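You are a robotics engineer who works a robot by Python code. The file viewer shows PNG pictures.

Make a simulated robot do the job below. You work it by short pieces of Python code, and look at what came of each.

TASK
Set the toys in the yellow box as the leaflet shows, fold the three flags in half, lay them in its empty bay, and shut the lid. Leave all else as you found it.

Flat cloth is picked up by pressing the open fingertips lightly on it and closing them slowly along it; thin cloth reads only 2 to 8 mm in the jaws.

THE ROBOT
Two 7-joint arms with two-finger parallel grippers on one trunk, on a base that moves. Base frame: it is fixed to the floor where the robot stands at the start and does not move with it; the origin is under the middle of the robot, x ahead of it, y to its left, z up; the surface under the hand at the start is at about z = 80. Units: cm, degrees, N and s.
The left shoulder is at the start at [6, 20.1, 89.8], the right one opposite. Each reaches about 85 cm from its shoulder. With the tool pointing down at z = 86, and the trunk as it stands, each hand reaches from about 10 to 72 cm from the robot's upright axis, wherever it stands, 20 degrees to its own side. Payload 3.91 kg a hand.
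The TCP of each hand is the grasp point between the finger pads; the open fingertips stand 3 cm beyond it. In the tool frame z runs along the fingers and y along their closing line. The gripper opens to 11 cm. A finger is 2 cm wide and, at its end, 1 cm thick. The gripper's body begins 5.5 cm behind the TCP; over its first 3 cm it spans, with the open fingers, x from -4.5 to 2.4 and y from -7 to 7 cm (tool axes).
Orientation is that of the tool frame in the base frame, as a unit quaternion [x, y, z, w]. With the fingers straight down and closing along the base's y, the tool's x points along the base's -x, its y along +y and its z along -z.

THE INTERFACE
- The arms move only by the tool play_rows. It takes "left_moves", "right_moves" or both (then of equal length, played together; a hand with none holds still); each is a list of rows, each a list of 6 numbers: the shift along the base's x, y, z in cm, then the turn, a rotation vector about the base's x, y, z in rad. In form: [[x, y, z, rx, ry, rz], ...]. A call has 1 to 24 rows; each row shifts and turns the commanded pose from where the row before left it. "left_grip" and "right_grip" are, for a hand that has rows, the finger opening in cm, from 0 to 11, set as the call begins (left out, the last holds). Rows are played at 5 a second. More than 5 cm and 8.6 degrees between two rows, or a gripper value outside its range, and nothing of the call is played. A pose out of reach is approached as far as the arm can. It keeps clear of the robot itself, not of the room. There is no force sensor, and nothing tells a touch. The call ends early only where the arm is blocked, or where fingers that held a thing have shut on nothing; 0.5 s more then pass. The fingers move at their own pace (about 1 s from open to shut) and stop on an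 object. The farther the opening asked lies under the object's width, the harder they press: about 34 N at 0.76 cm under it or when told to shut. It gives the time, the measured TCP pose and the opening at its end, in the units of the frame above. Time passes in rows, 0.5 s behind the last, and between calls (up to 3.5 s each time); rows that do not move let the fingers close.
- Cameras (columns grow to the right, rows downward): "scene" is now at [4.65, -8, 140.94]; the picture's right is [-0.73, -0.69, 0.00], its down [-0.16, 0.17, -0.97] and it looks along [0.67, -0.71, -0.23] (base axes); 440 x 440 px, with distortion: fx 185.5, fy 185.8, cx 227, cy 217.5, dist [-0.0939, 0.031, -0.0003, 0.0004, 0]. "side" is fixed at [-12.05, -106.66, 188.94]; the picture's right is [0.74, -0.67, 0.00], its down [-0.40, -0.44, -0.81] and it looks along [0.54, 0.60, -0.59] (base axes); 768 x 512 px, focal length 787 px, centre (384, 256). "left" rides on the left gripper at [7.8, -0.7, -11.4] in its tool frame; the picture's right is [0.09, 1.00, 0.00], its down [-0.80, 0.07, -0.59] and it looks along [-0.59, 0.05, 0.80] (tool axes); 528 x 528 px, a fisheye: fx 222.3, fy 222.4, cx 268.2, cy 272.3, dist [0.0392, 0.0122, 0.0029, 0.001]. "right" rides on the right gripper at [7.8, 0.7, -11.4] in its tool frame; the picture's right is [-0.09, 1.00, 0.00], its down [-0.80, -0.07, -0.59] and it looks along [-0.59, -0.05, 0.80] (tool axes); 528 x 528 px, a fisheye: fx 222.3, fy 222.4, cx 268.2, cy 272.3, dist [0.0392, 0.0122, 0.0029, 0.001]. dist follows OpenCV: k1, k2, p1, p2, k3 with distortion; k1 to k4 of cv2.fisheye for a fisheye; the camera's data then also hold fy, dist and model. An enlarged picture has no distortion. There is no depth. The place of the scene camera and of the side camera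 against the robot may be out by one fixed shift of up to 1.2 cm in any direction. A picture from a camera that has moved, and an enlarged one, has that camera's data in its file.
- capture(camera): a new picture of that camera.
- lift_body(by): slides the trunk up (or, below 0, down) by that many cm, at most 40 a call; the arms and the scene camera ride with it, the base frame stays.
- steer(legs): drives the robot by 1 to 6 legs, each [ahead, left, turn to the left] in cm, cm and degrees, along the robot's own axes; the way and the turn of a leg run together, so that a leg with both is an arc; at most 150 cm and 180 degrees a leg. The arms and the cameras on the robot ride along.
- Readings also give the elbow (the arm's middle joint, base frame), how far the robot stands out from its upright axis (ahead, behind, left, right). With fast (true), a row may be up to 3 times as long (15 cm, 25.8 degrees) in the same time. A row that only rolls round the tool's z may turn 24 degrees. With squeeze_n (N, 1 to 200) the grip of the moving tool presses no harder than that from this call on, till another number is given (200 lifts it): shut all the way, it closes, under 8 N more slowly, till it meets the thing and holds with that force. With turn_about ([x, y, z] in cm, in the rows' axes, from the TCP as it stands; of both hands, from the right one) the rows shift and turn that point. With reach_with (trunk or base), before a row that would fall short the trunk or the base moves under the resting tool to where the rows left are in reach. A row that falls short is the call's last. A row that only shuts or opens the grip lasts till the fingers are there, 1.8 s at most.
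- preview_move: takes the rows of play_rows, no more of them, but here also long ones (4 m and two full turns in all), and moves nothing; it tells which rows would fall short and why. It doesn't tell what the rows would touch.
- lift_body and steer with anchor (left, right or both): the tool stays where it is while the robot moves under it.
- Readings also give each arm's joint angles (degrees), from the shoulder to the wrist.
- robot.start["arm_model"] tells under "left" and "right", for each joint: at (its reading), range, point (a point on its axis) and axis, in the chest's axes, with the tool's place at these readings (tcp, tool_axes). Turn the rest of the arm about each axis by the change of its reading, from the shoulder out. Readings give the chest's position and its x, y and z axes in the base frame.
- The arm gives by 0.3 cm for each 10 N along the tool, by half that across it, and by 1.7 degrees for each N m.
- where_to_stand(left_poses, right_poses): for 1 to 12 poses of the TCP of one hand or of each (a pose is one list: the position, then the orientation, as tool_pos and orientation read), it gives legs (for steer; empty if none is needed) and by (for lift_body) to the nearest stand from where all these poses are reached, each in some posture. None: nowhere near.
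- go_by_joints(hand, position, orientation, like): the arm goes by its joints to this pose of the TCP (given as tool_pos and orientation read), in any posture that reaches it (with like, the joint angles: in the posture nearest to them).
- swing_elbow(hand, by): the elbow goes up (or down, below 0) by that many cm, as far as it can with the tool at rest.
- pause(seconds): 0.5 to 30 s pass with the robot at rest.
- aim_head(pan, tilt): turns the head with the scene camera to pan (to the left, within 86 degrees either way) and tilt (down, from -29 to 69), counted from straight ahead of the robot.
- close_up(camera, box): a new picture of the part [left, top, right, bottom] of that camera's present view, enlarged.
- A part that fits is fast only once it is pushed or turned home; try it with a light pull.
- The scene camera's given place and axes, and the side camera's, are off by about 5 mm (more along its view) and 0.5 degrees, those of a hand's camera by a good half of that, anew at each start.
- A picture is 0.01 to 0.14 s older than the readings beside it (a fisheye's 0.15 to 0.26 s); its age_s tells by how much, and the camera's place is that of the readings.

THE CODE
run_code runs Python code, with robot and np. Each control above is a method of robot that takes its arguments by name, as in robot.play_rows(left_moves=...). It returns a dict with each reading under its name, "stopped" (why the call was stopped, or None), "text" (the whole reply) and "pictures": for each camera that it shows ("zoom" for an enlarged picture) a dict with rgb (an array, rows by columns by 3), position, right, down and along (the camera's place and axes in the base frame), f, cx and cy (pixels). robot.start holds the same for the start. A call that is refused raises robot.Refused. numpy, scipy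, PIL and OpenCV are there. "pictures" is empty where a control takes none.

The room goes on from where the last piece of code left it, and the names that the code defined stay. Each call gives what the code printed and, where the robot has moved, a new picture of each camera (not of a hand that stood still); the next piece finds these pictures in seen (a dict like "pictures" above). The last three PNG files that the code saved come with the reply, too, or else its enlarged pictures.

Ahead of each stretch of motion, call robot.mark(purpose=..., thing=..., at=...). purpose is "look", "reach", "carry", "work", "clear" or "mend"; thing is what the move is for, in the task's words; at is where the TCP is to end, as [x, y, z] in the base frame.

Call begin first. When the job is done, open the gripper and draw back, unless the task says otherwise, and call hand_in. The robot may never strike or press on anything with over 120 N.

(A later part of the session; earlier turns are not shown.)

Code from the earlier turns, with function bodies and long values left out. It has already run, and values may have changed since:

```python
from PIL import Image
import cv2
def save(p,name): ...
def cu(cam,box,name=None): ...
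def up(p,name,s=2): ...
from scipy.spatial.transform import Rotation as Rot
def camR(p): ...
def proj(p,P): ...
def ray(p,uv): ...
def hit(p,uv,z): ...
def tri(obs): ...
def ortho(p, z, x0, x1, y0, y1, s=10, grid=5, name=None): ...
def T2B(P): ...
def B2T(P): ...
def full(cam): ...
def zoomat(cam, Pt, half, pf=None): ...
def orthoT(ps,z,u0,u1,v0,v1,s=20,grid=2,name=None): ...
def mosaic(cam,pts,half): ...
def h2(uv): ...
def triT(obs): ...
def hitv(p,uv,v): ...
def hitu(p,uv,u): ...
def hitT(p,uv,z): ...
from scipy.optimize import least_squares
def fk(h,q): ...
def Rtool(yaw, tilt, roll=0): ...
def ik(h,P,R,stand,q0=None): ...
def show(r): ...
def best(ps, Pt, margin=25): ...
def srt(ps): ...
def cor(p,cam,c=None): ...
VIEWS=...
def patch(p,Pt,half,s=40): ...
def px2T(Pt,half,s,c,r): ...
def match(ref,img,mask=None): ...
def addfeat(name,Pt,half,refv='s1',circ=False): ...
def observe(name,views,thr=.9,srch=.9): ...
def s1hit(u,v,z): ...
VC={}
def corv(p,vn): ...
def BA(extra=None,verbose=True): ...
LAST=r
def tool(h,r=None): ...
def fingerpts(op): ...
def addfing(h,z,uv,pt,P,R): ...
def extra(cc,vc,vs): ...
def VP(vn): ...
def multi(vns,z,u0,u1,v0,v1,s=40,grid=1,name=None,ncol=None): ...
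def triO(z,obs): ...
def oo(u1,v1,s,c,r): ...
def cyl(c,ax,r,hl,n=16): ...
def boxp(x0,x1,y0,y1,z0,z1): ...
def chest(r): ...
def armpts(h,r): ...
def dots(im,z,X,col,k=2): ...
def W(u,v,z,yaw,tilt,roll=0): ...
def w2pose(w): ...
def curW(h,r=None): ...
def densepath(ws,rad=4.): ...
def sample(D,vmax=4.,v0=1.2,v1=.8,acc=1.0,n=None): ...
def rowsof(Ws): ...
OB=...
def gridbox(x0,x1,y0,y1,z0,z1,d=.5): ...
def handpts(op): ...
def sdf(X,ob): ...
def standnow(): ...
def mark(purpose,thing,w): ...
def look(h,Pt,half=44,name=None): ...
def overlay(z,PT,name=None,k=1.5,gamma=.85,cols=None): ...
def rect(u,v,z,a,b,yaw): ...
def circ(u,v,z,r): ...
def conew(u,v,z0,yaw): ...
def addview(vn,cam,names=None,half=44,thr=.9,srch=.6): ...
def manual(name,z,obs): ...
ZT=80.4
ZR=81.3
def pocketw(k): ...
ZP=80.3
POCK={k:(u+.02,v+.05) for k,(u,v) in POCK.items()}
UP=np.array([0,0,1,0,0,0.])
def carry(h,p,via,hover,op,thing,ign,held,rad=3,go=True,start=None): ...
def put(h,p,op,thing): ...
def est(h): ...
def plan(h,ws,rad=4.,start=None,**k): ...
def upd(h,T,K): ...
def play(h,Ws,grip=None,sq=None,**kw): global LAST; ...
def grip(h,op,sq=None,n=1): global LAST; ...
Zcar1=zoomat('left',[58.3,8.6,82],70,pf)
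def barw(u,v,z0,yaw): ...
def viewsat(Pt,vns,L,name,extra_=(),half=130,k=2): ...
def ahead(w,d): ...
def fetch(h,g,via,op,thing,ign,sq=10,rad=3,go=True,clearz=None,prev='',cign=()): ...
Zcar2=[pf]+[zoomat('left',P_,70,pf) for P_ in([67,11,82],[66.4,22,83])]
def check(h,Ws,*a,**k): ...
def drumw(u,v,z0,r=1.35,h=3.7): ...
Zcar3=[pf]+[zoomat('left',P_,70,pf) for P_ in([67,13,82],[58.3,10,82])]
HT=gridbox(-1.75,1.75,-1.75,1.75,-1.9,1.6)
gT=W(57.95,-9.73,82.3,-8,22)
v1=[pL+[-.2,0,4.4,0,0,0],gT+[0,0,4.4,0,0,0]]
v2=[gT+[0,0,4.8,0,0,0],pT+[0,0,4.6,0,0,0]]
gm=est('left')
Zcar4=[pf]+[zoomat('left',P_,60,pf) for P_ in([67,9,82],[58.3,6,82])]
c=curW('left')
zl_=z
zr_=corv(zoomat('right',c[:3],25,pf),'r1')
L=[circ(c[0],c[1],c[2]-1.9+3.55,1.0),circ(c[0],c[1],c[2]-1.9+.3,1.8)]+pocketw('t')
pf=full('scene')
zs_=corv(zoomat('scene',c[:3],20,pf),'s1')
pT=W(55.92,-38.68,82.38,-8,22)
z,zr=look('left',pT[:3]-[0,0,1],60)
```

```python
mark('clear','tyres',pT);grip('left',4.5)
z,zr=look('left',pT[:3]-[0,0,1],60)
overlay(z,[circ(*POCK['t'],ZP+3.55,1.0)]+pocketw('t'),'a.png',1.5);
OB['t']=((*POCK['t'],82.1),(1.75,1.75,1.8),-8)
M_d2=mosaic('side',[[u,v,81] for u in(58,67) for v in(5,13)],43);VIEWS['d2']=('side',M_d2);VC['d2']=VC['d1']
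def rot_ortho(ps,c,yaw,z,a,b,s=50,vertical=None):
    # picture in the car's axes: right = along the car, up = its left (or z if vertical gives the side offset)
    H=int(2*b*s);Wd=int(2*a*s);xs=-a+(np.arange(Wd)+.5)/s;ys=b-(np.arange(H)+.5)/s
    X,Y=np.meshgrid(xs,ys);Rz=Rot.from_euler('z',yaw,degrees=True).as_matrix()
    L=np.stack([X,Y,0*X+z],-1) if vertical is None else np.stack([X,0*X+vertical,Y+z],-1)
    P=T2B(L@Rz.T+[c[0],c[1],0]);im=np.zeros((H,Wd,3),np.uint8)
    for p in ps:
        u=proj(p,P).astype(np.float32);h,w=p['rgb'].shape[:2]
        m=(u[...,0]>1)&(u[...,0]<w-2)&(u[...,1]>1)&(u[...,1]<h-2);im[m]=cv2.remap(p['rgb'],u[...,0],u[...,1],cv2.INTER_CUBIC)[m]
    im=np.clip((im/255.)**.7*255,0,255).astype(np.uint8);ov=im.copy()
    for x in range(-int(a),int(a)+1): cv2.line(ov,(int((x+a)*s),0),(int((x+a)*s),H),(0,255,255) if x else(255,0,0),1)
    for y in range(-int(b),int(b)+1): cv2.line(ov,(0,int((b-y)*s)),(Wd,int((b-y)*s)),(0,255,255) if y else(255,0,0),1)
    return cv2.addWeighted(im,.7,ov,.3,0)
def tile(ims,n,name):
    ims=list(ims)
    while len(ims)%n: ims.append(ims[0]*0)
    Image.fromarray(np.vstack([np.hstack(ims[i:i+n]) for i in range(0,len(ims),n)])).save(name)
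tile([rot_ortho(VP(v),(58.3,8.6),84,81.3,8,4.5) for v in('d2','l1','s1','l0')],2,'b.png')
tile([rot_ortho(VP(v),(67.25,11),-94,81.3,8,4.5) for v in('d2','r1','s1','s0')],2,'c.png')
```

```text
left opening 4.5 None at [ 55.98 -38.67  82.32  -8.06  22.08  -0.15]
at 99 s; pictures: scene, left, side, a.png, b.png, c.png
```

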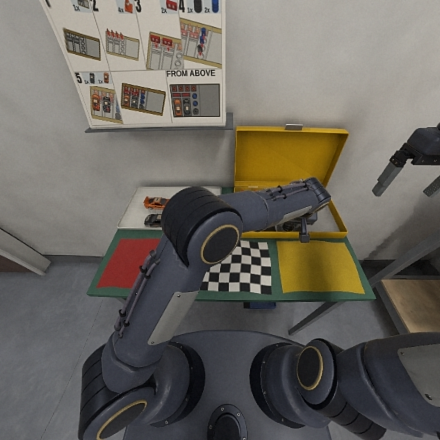

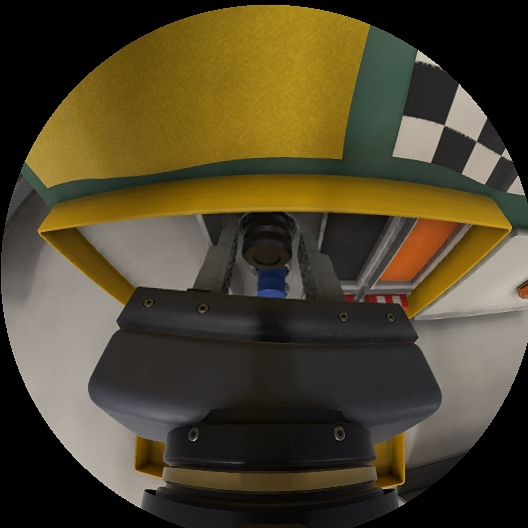

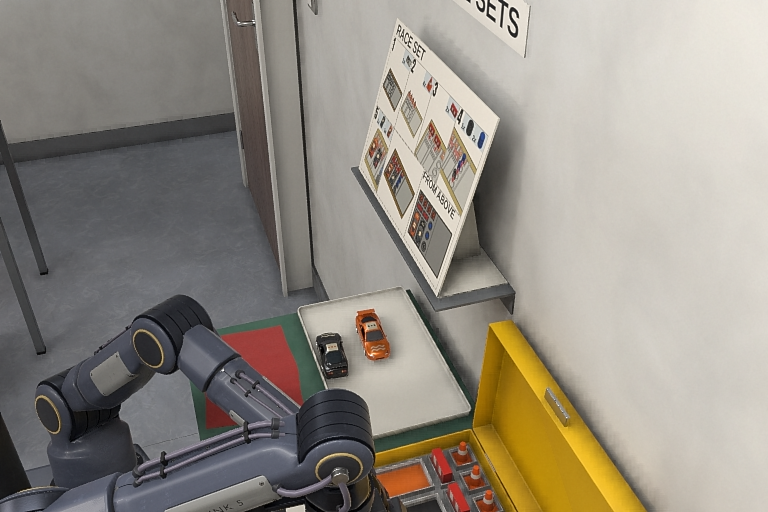

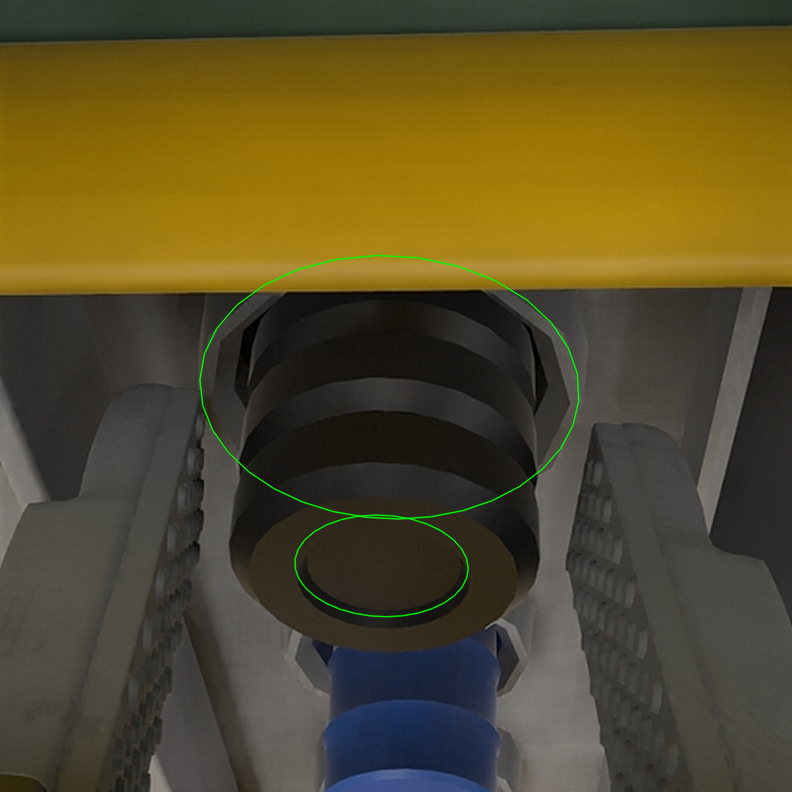

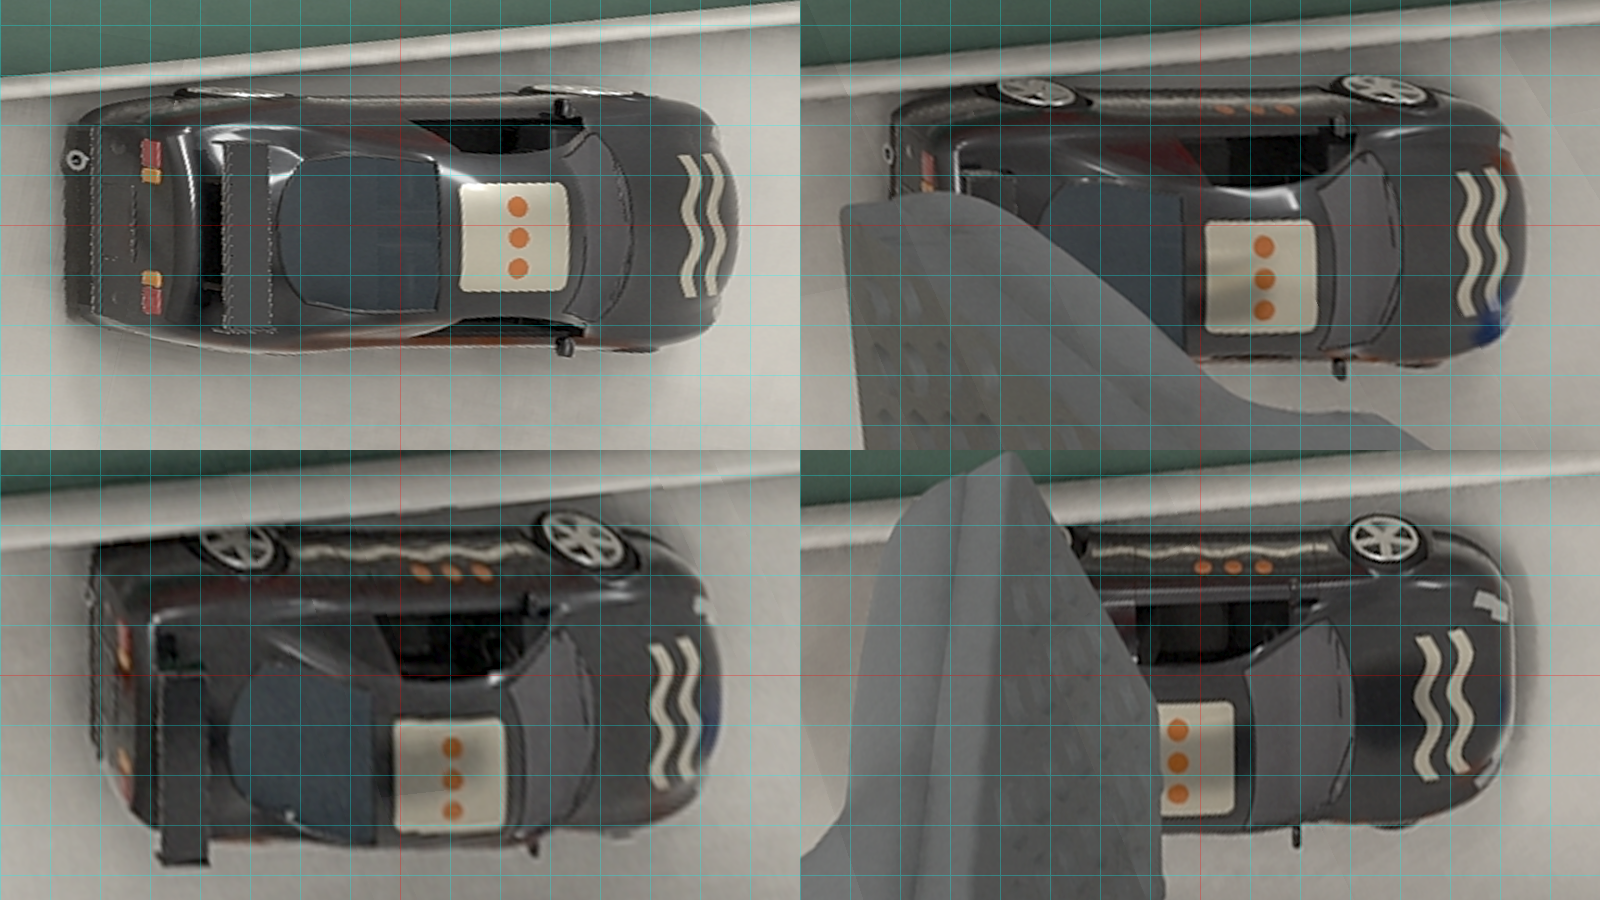

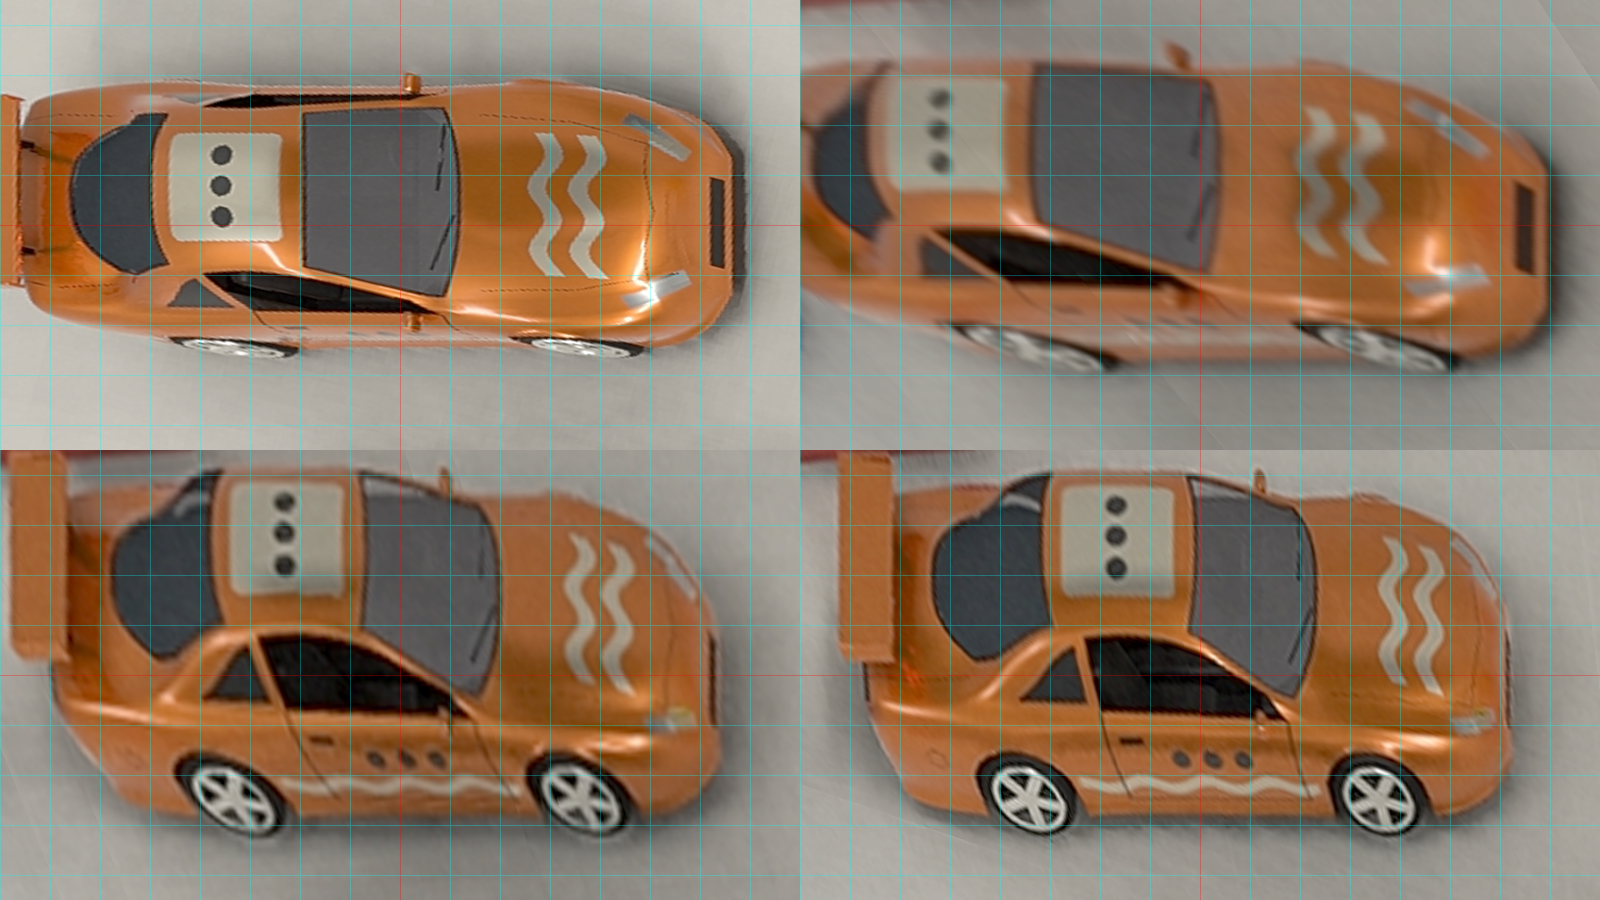

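```python
def carpt(c,yaw,obs):
    Rz=Rot.from_euler('z',yaw,degrees=True).as_matrix();ob=[]
    for vn,(px,py) in obs:
        px%=800;py%=450
        P=Rz@[px/50-8,4.5-py/50,0]+[c[0],c[1],0];ob.append((vn,P[0],P[1]))
    X,e=triO(81.3,ob);return Rz.T@(X-[c[0],c[1],0]),e
cb,co=(58.3,8.6),(67.25,11)
print('B dot',carpt(cb,84,[('d2',(519,238)),('l1',(1264,279)),('s1',(452,779)),('l0',(1178,762))]))
print('B exh',carpt(cb,84,[('d2',(77,160)),('l1',(888,154)),('s1',(89,596))]))
print('B mirR',carpt(cb,84,[('d2',(566,355)),('l1',(1340,378)),('s1',(534,855)),('l0',(1297,845))]))
print('B wheelF',carpt(cb,84,[('d2',(580,90)),('l1',(1385,89)),('s1',(584,540)),('l0',(1385,538))]))
print('O dot',carpt(co,-94,[('d2',(221,186)),('r1',(939,129)),('s1',(284,533)),('s0',(1116,535))]))
print('O wheelF',carpt(co,-94,[('d2',(583,346)),('r1',(1377,348)),('s1',(581,798)),('s0',(1382,800))]))
print('O grille',carpt(co,-94,[('d2',(717,223)),('r1',(1525,228)),('s1',(712,680))]))
tile([rot_ortho(VP(v),cb,84,82,8,2.5,vertical=2.6) for v in('s1','l0','s0')]+[rot_ortho([cor(Zcar1,'left')],cb,84,82,8,2.5,vertical=2.6)]+[rot_ortho(VP(v),co,-94,82,8,2.5,vertical=-2.4) for v in('s1','l0','s0')]+[rot_ortho([cor(q,'left') for q in Zcar2],co,-94,82,8,2.5,vertical=-2.4)],2,'b.png')
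tile([rot_ortho([cor(q,'left') for q in Z],c_,y_,81.3,8,4.5) for c_,y_ in((cb,84),(co,-94)) for Z in(Zcar3,Zcar4)],2,'c.png')
```

```text
B dot (array([-0.49,  0.13, 83.93]), [0.02, 0.01, 0.02, 0.01])
B exh (array([-6.02,  1.24, 80.86]), [0.0, 0.0, 0.0])
B mirR (array([ 1.83, -2.38, 82.67]), [0.01, 0.01, 0.02, 0.01])
B wheelF (array([ 3.71,  2.69, 81.24]), [0.03, 0.03, 0.03, 0.01])
O dot (array([-0.65,  0.1 , 83.92]), [0.02, 0.02, 0.02, 0.03])
O wheelF (array([ 3.62, -2.46, 81.3 ]), [0.05, 0.05, 0.0, 0.03])
O grille (array([ 6.14,  0.1 , 81.08]), [0.02, 0.02, 0.01])
at 99 s; pictures: b.png, c.png
```

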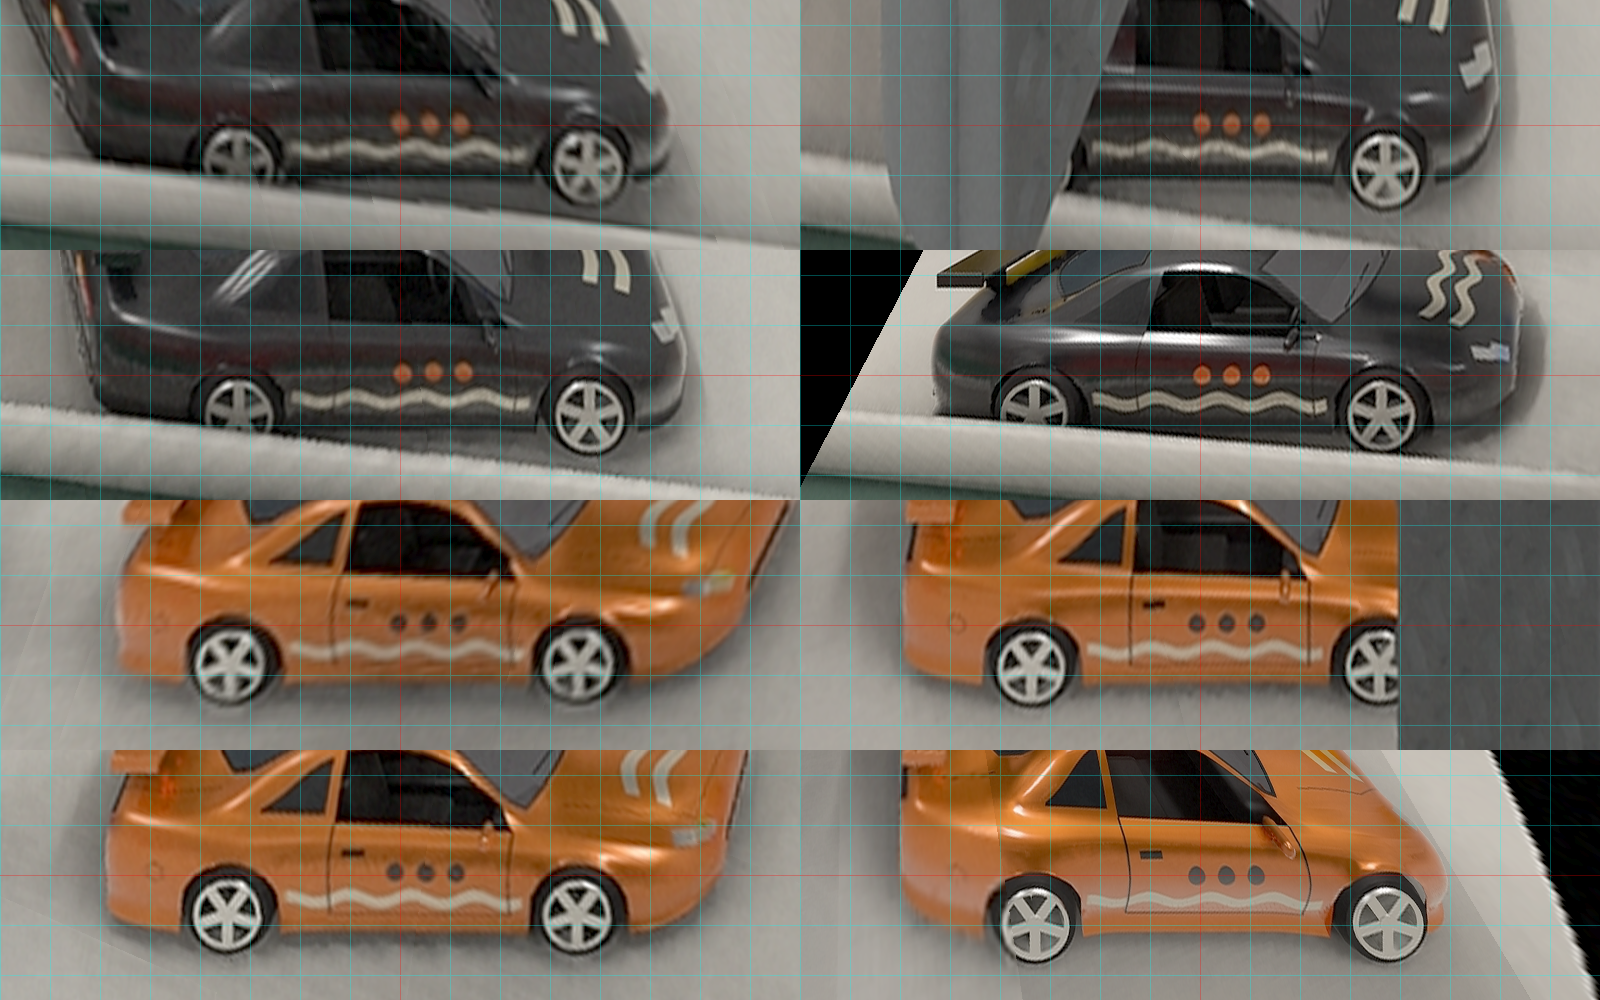

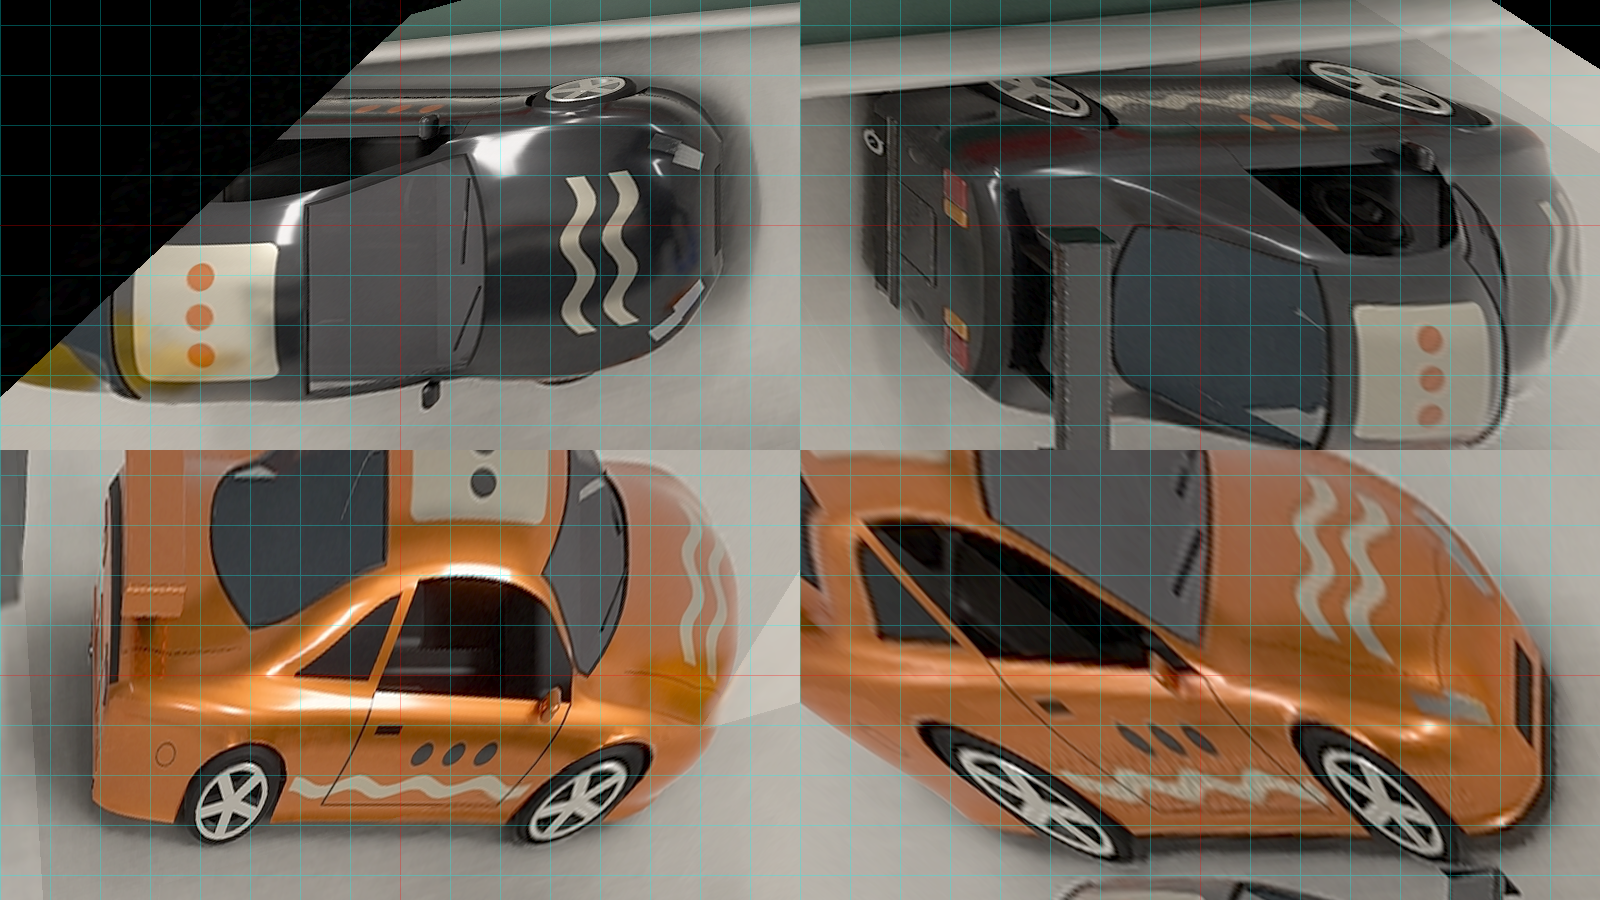

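```python
def carc(c,yaw,dx,dy): return np.array(c)+Rot.from_euler('z',yaw,degrees=True).as_matrix()[:2,:2]@[dx,dy]
CB=carc(cb,84,.09,.14);CO=carc(co,-94,0,.09);print(CB,CO)
OB['carB']=((*CB,82.15),(6.15,2.55,1.8),84.5);OB['carO']=((*CO,82.15),(6.15,2.55,1.8),-93.85)
HCAR=gridbox(-6.15+.2,6.15+.2,-2.55,2.55,-1.25,2.3,.8)
gK=ahead(W(*CB,81.65,84.5,0),-.2);pK=ahead(W(POCK['B'][0]-.02,POCK['B'][1]+.04,81.62,-.5,0),-.2)
v1=[pT+[0,0,4.4,0,0,0],gK+[0,0,4.6,0,0,0]]
v2=[gK+[0,0,5,0,0,0],pK+[0,0,5,0,0,0]]
fetch('left',gK,v1,6.6,'black car',('carB',),go=False,rad=[2.2,2],clearz=84.5)
carry('left',pK,v2,1.6,4.9,'black car',('carB',),HCAR,go=False,start=gK,rad=2)
print(robot.preview_move(left_moves=rowsof(np.array([est('left')]+v1+[gK]+v2+[pK])))['text'])
```

```text
[58.17  8.7 ] [67.34 10.99]
rows 6 ik err 0.0 q [-53.  58.  -4.  59. -26.  65.  53.] {'div': (0.51, 0), 'rims': (0.73, 0), 't': (0.43, 1)}
rows 48 ik err 0.0 q [-19.  34. -28.  83.  -6.  65.  82.] {'trayF': (0.26, 48)}
rows 51 ik err 0.0 q [-41.  66.  -4.  42. -12.  85.  41.] {'Htable': (0.46, 0), 'trayF': (0.26, 0), 'HtrayF': (0.2, 0), 'Htray': (-0.04, 0), 'Hrims': (0.68, 51)}
every row is in reach
at 99 s; pictures: scene, side
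```

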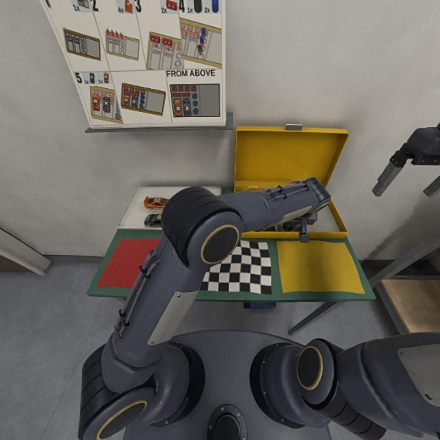

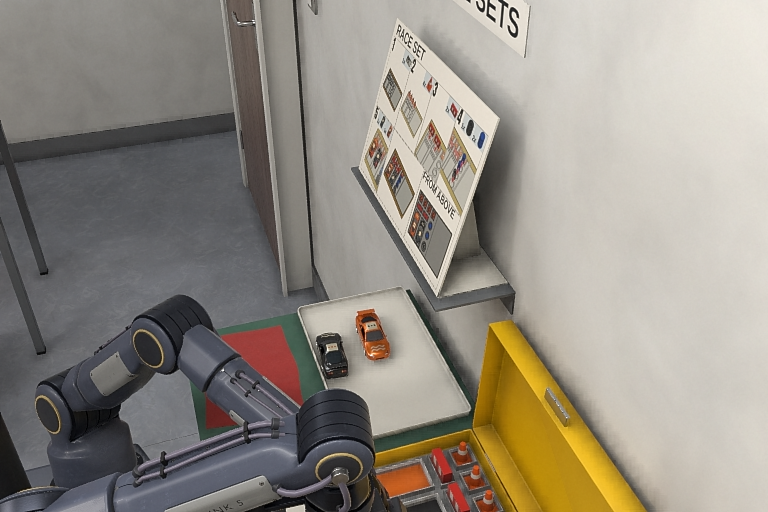

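```python
tile([orthoT(ps,81.4,52.5,57.5,6,12,80,.5) for ps in(VP('d2'),VP('s1'),VP('l1'),[cor(Zcar1,'left')],[cor(q,'left') for q in Zcar4],[cor(q,'left') for q in Zcar3])],3,'a.png')
```

```text
at 99 s; pictures: a.png
```

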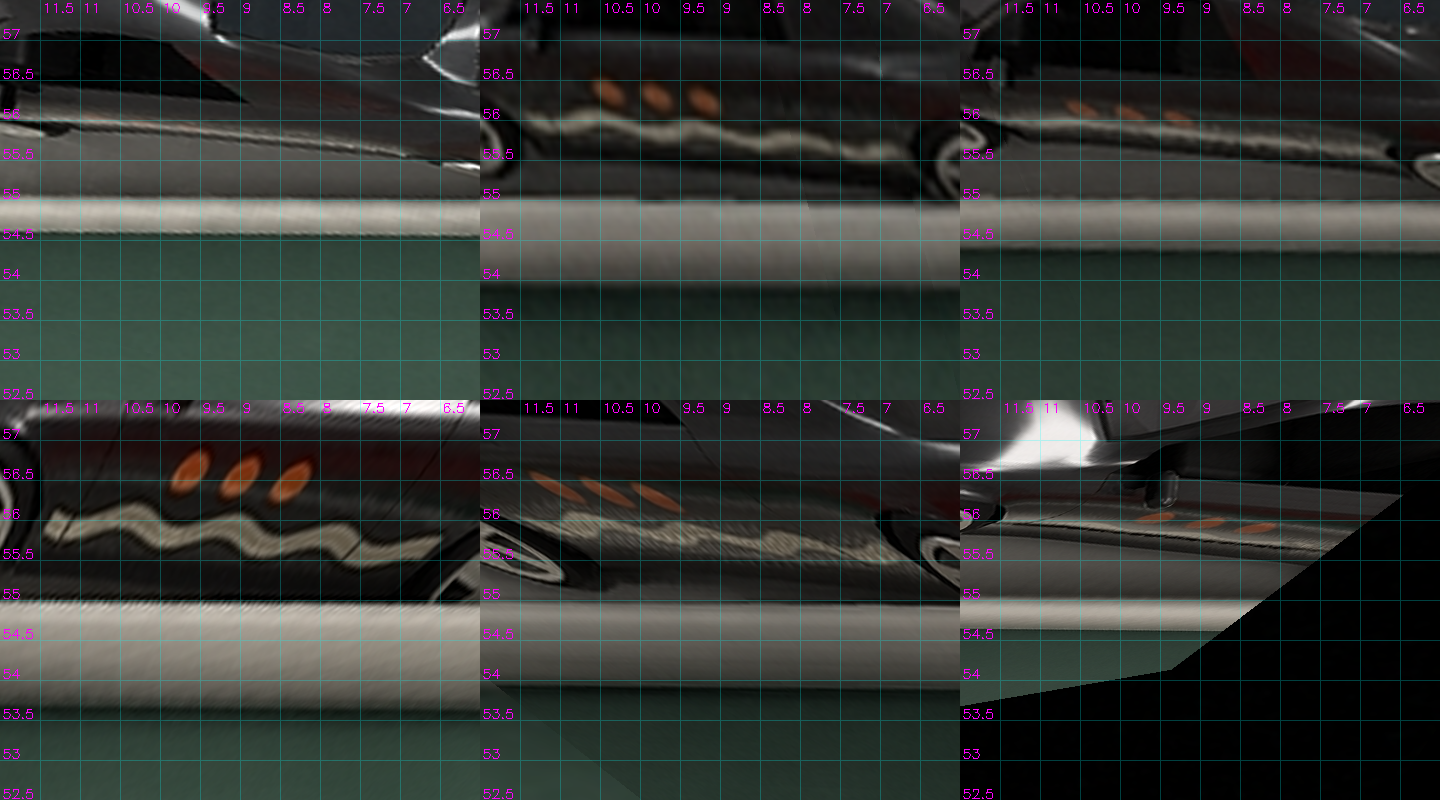

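```python
gK[2]=81.7;pK[2]=81.66
def carw(u,v,z0,yaw):
    R2=Rot.from_euler('z',yaw,degrees=True).as_matrix()
    return [rect(u,v,z0+.7,6.15,2.55,yaw),[np.array([u,v,z0])+R2@[-.6,0,3.52]]]
fetch('left',gK,v1,6.6,'black car',('carB',),rad=[2.2,2],clearz=84.5,prev='tyres',sq=15)
gm=est('left');print(gm)
z,zr=look('left',[*CB,82],100)
overlay(z,carw(*CB,ZT,84.5)+[[[*carc(cb,84,-6.02,1.24),80.86]]],'a.png',2);
```

```text
rows 6 ik err 0.0 q [-53.  58.  -4.  59. -26.  65.  53.] {'div': (0.51, 0), 'rims': (0.73, 0), 't': (0.43, 1)}
rows 48 ik err 0.0 q [-19.  34. -28.  83.  -6.  65.  82.] {'trayF': (0.31, 48)}
left at [ 55.97 -37.8   86.47  -6.6   21.5    0.37] err [ 0.    0.01 -0.   -0.31 -0.1   0.38] open 4.5 q [-53.7, 58.0, -4.5, 59.2, -26.4, 64.8, 52.5] elbow [ 29.09 -12.19 114.6 ] t 100.2
left at [58.1   8.57 81.7  84.32  0.16  0.04] err [-0.05  0.06  0.   -0.18  0.16  0.04] open 6.6 q [-19.3, 33.6, -28.2, 83.0, -5.6, 65.0, 81.9] elbow [ 29.66   7.22 118.4 ] t 104.1
left opening 4.9 None at [58.13  8.47 81.71 84.32  0.21  0.14]
[58.13  8.51 81.7  84.39  0.12  0.06]
at 106 s; pictures: scene, left, side, a.png
```

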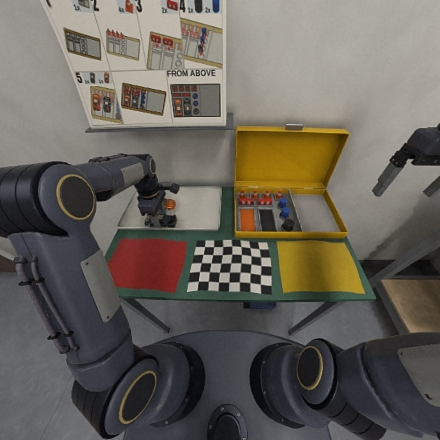

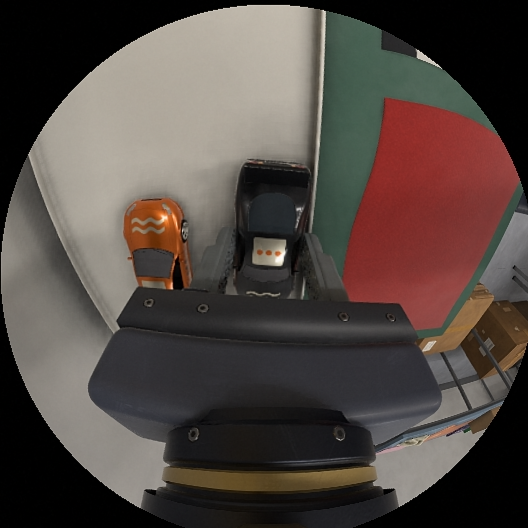

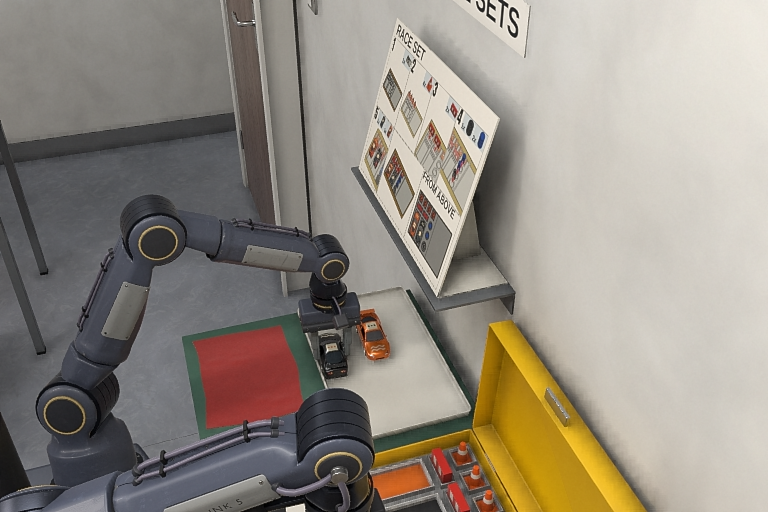

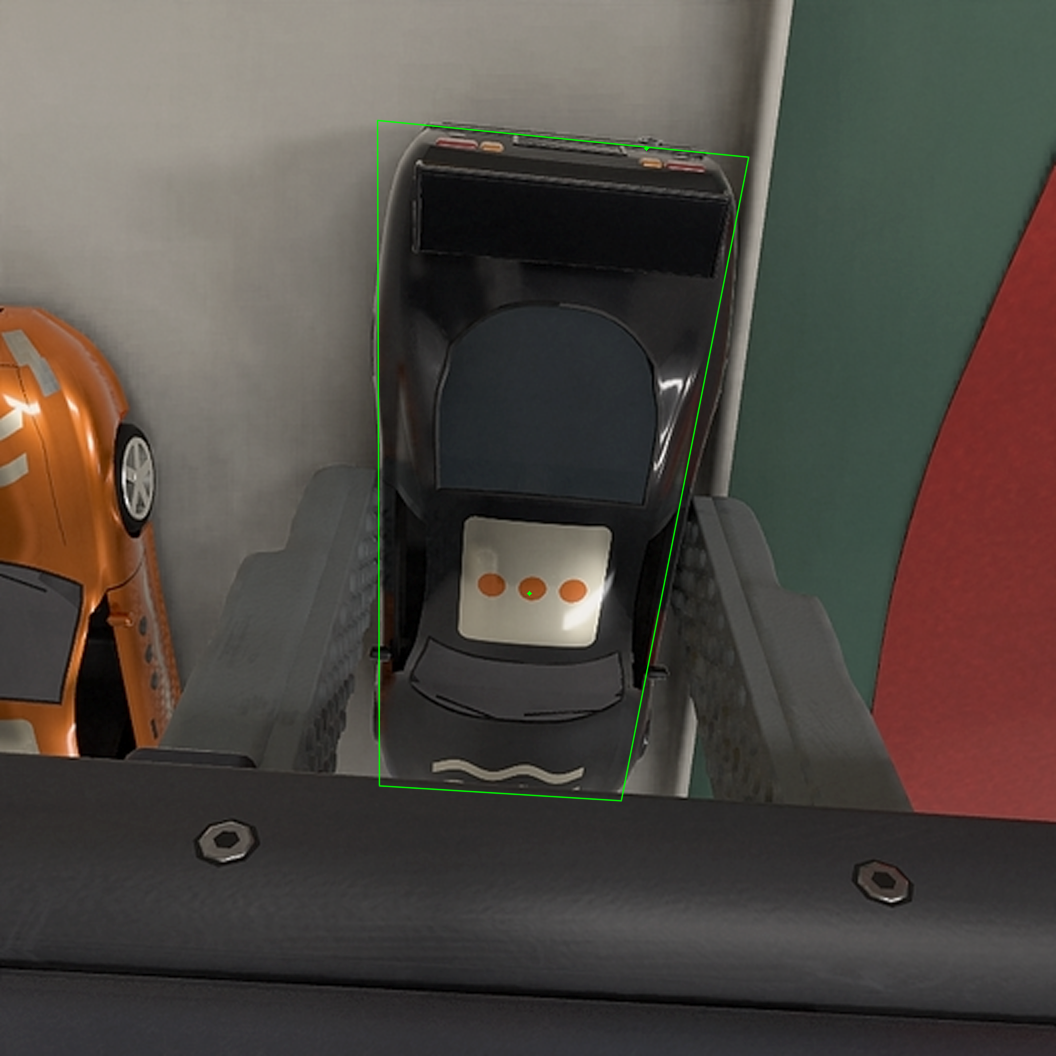

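```python
L=[circ(*POCK['t'],ZP+3.55,1.0)]+[circ(*POCK[k],ZP+3.7,1.35) for k in('d1','d2')]+[circ(*POCK[k],ZP+4,.43) for k in('c1','c2','c3','c4')]+[barw(*POCK[k],ZP,-.5)[0] for k in('b1','b2')]
pf=full('scene');zs_=corv(zoomat('scene',[64,-31,82],32,pf),'s1');overlay(zs_,L,'b.png',2)
carry('left',pK,v2,1.6,4.9,'black car',('carB',),HCAR,rad=2)
del OB['carB']
c=curW('left');cc=ahead(c,.15)
z,zr=look('left',c[:3]-[1,0,1],110)
overlay(z,carw(cc[0],cc[1],c[2]-1.3,c[3])+pocketw('B')+pocketw('O')+[rect(cc[0],cc[1],ZR,6.15,2.55,c[3])],'a.png',2,cols=[(0,255,0)]*2+[(255,0,255)]*2+[(0,255,255)]);print(est('left'))
```

```text
rows 51 ik err 0.0 q [-41.  67.  -3.  42. -12.  85.  41.] {'Htable': (0.51, 0), 'trayF': (0.32, 0), 'HtrayF': (0.17, 0), 'Htray': (0.01, 0), 'Hrims': (0.72, 51)}
left at [ 58.83 -31.61  83.29  -0.24   0.22   0.05] err [ 0.08 -0.01  0.03  0.26  0.22  0.05] open 4.9 q [-41.1, 65.8, -3.5, 42.5, -12.4, 84.5, 41.3] elbow [ 35.26 -10.84 109.8 ] t 110.3
[ 58.78 -31.6   83.27  -0.4    0.09   0.02]
at 110 s; pictures: scene, left, side, b.png, a.png
```

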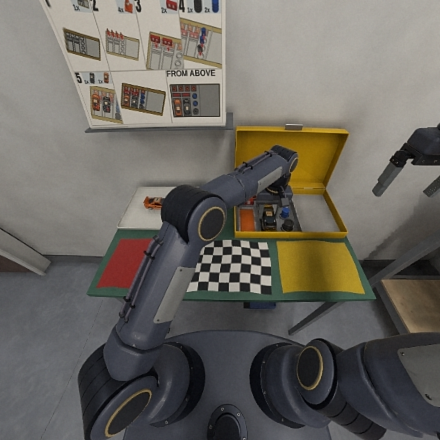

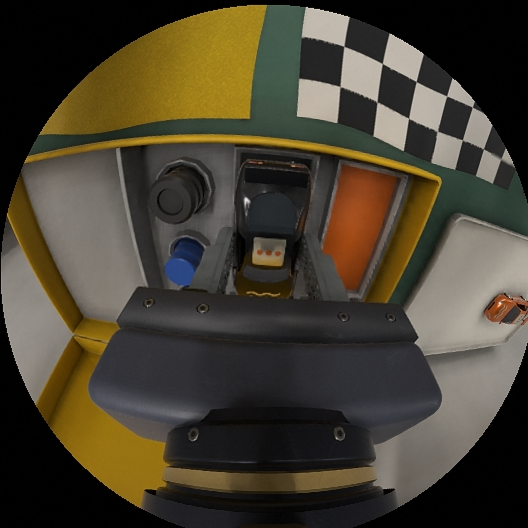

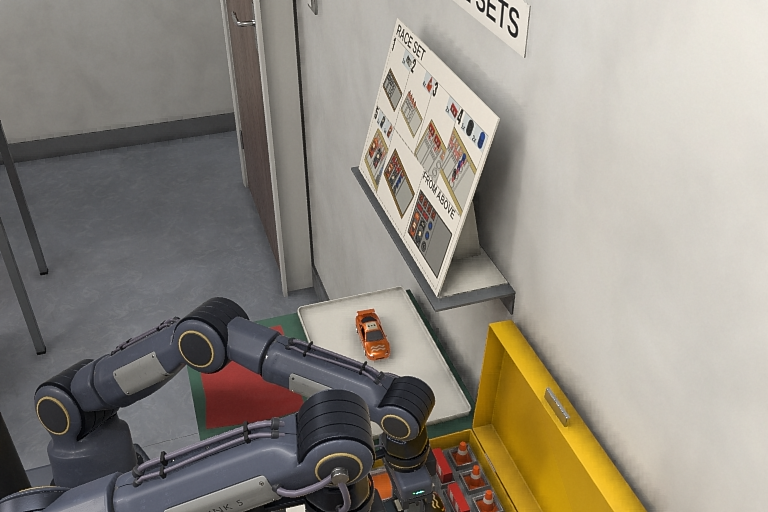

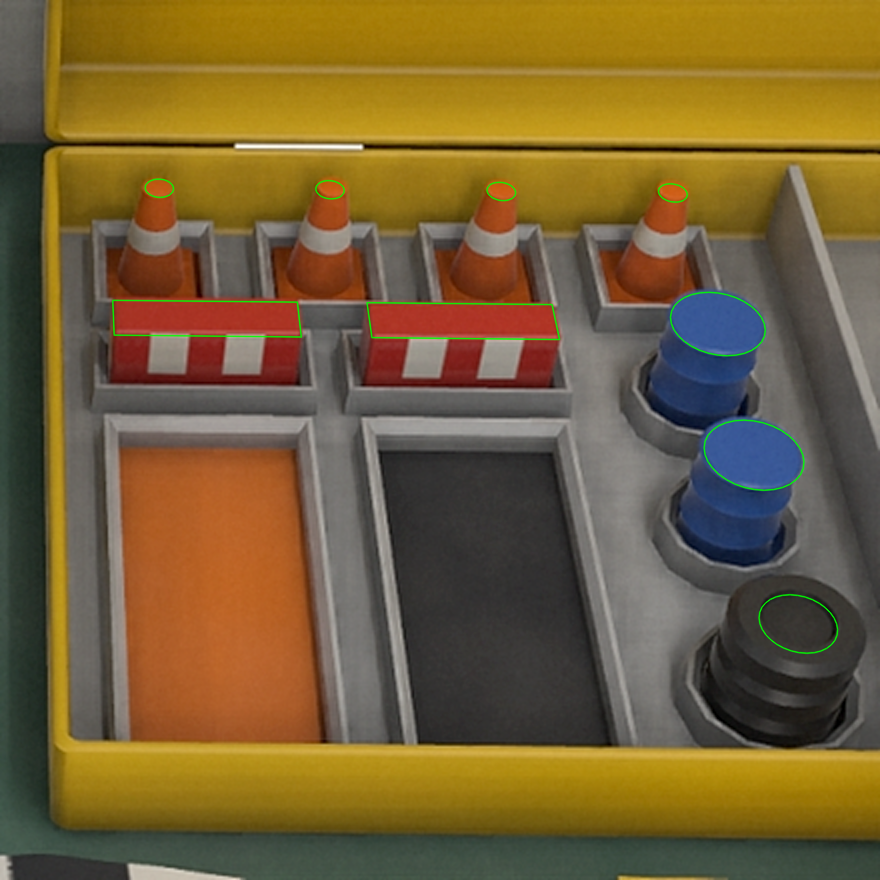

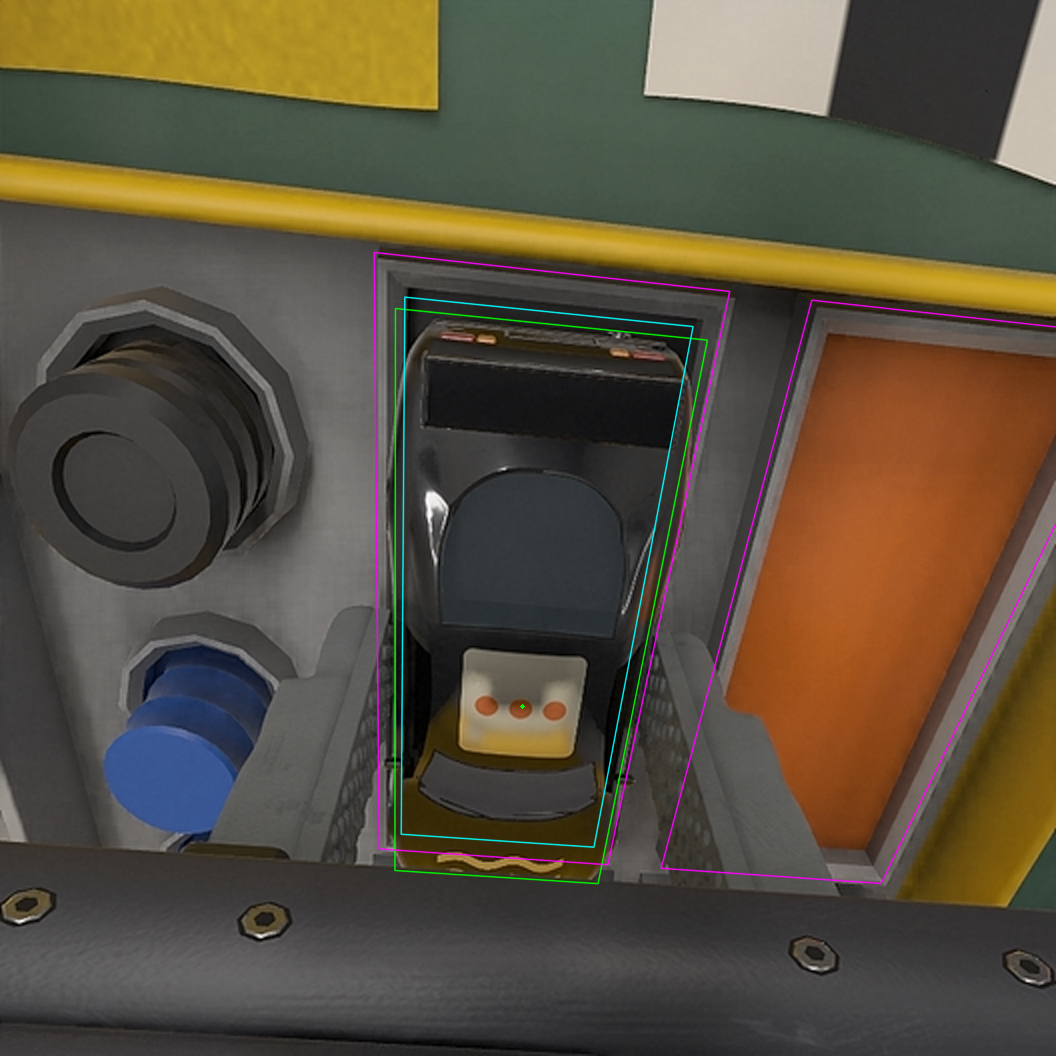

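```python
def fitcar(obs,c0,yaw0,z0):
    def f(x):
        R=Rot.from_euler('ZYX',[yaw0+x[3],x[4],x[5]],degrees=True).as_matrix();o=np.array([c0[0],c0[1],z0+1.6])+x[:3]
        out=[]
        for p,uv,L in obs:
            X=T2B(o+R@(np.array(L)-[0,0,1.6]));out+=list(np.cross(X-p['position'],ray(p,uv))/.03)
        return np.r_[out,x[:3]/[.15,.1,.08],x[3:]/[2,6,1]]
    s=least_squares(f,np.zeros(6));print('d xyz, yaw pitch(nose down) roll',s.x,'cost',round(s.cost,2));return s.x
zK=z
fitcar([(zK,h2((620,333)),(-6.11,1.10,.46)),(zK,h2((521,709)),(-.58,0,3.53)),(zK,h2((385,762)),(1.74,-2.52,2.27)),(zK,h2((634,779)),(1.74,2.52,2.27))],cc,c[3],c[2]-1.3)
L=carw(cc[0],cc[1],c[2]-1.3,c[3])+[[np.array([cc[0],cc[1],c[2]-1.3])+Rot.from_euler('z',c[3],degrees=True).as_matrix()@q] for q in([-6.11,1.1,.46],[-3.34,-2.55,.85],[3.62,-2.55,.85],[-3.34,2.55,.85])]
pf=full('scene');overlay(corv(zoomat('scene',[58,-31.6,83],20,pf),'s1'),L,'b.png',2)
pf=full('right');overlay(corv(zoomat('right',[58,-31.6,83],36,pf),'r1'),L,'c.png',2)
z2,_=look('left',[52.8,-31.6,82],45);overlay(z2,L+pocketw('B'),'a.png',2);
```

```text
d xyz, yaw pitch(nose down) roll [ 0.   -0.01 -0.01 -0.27  0.88 -0.08] cost 1.96
at 110 s; pictures: b.png, c.png, a.png
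```

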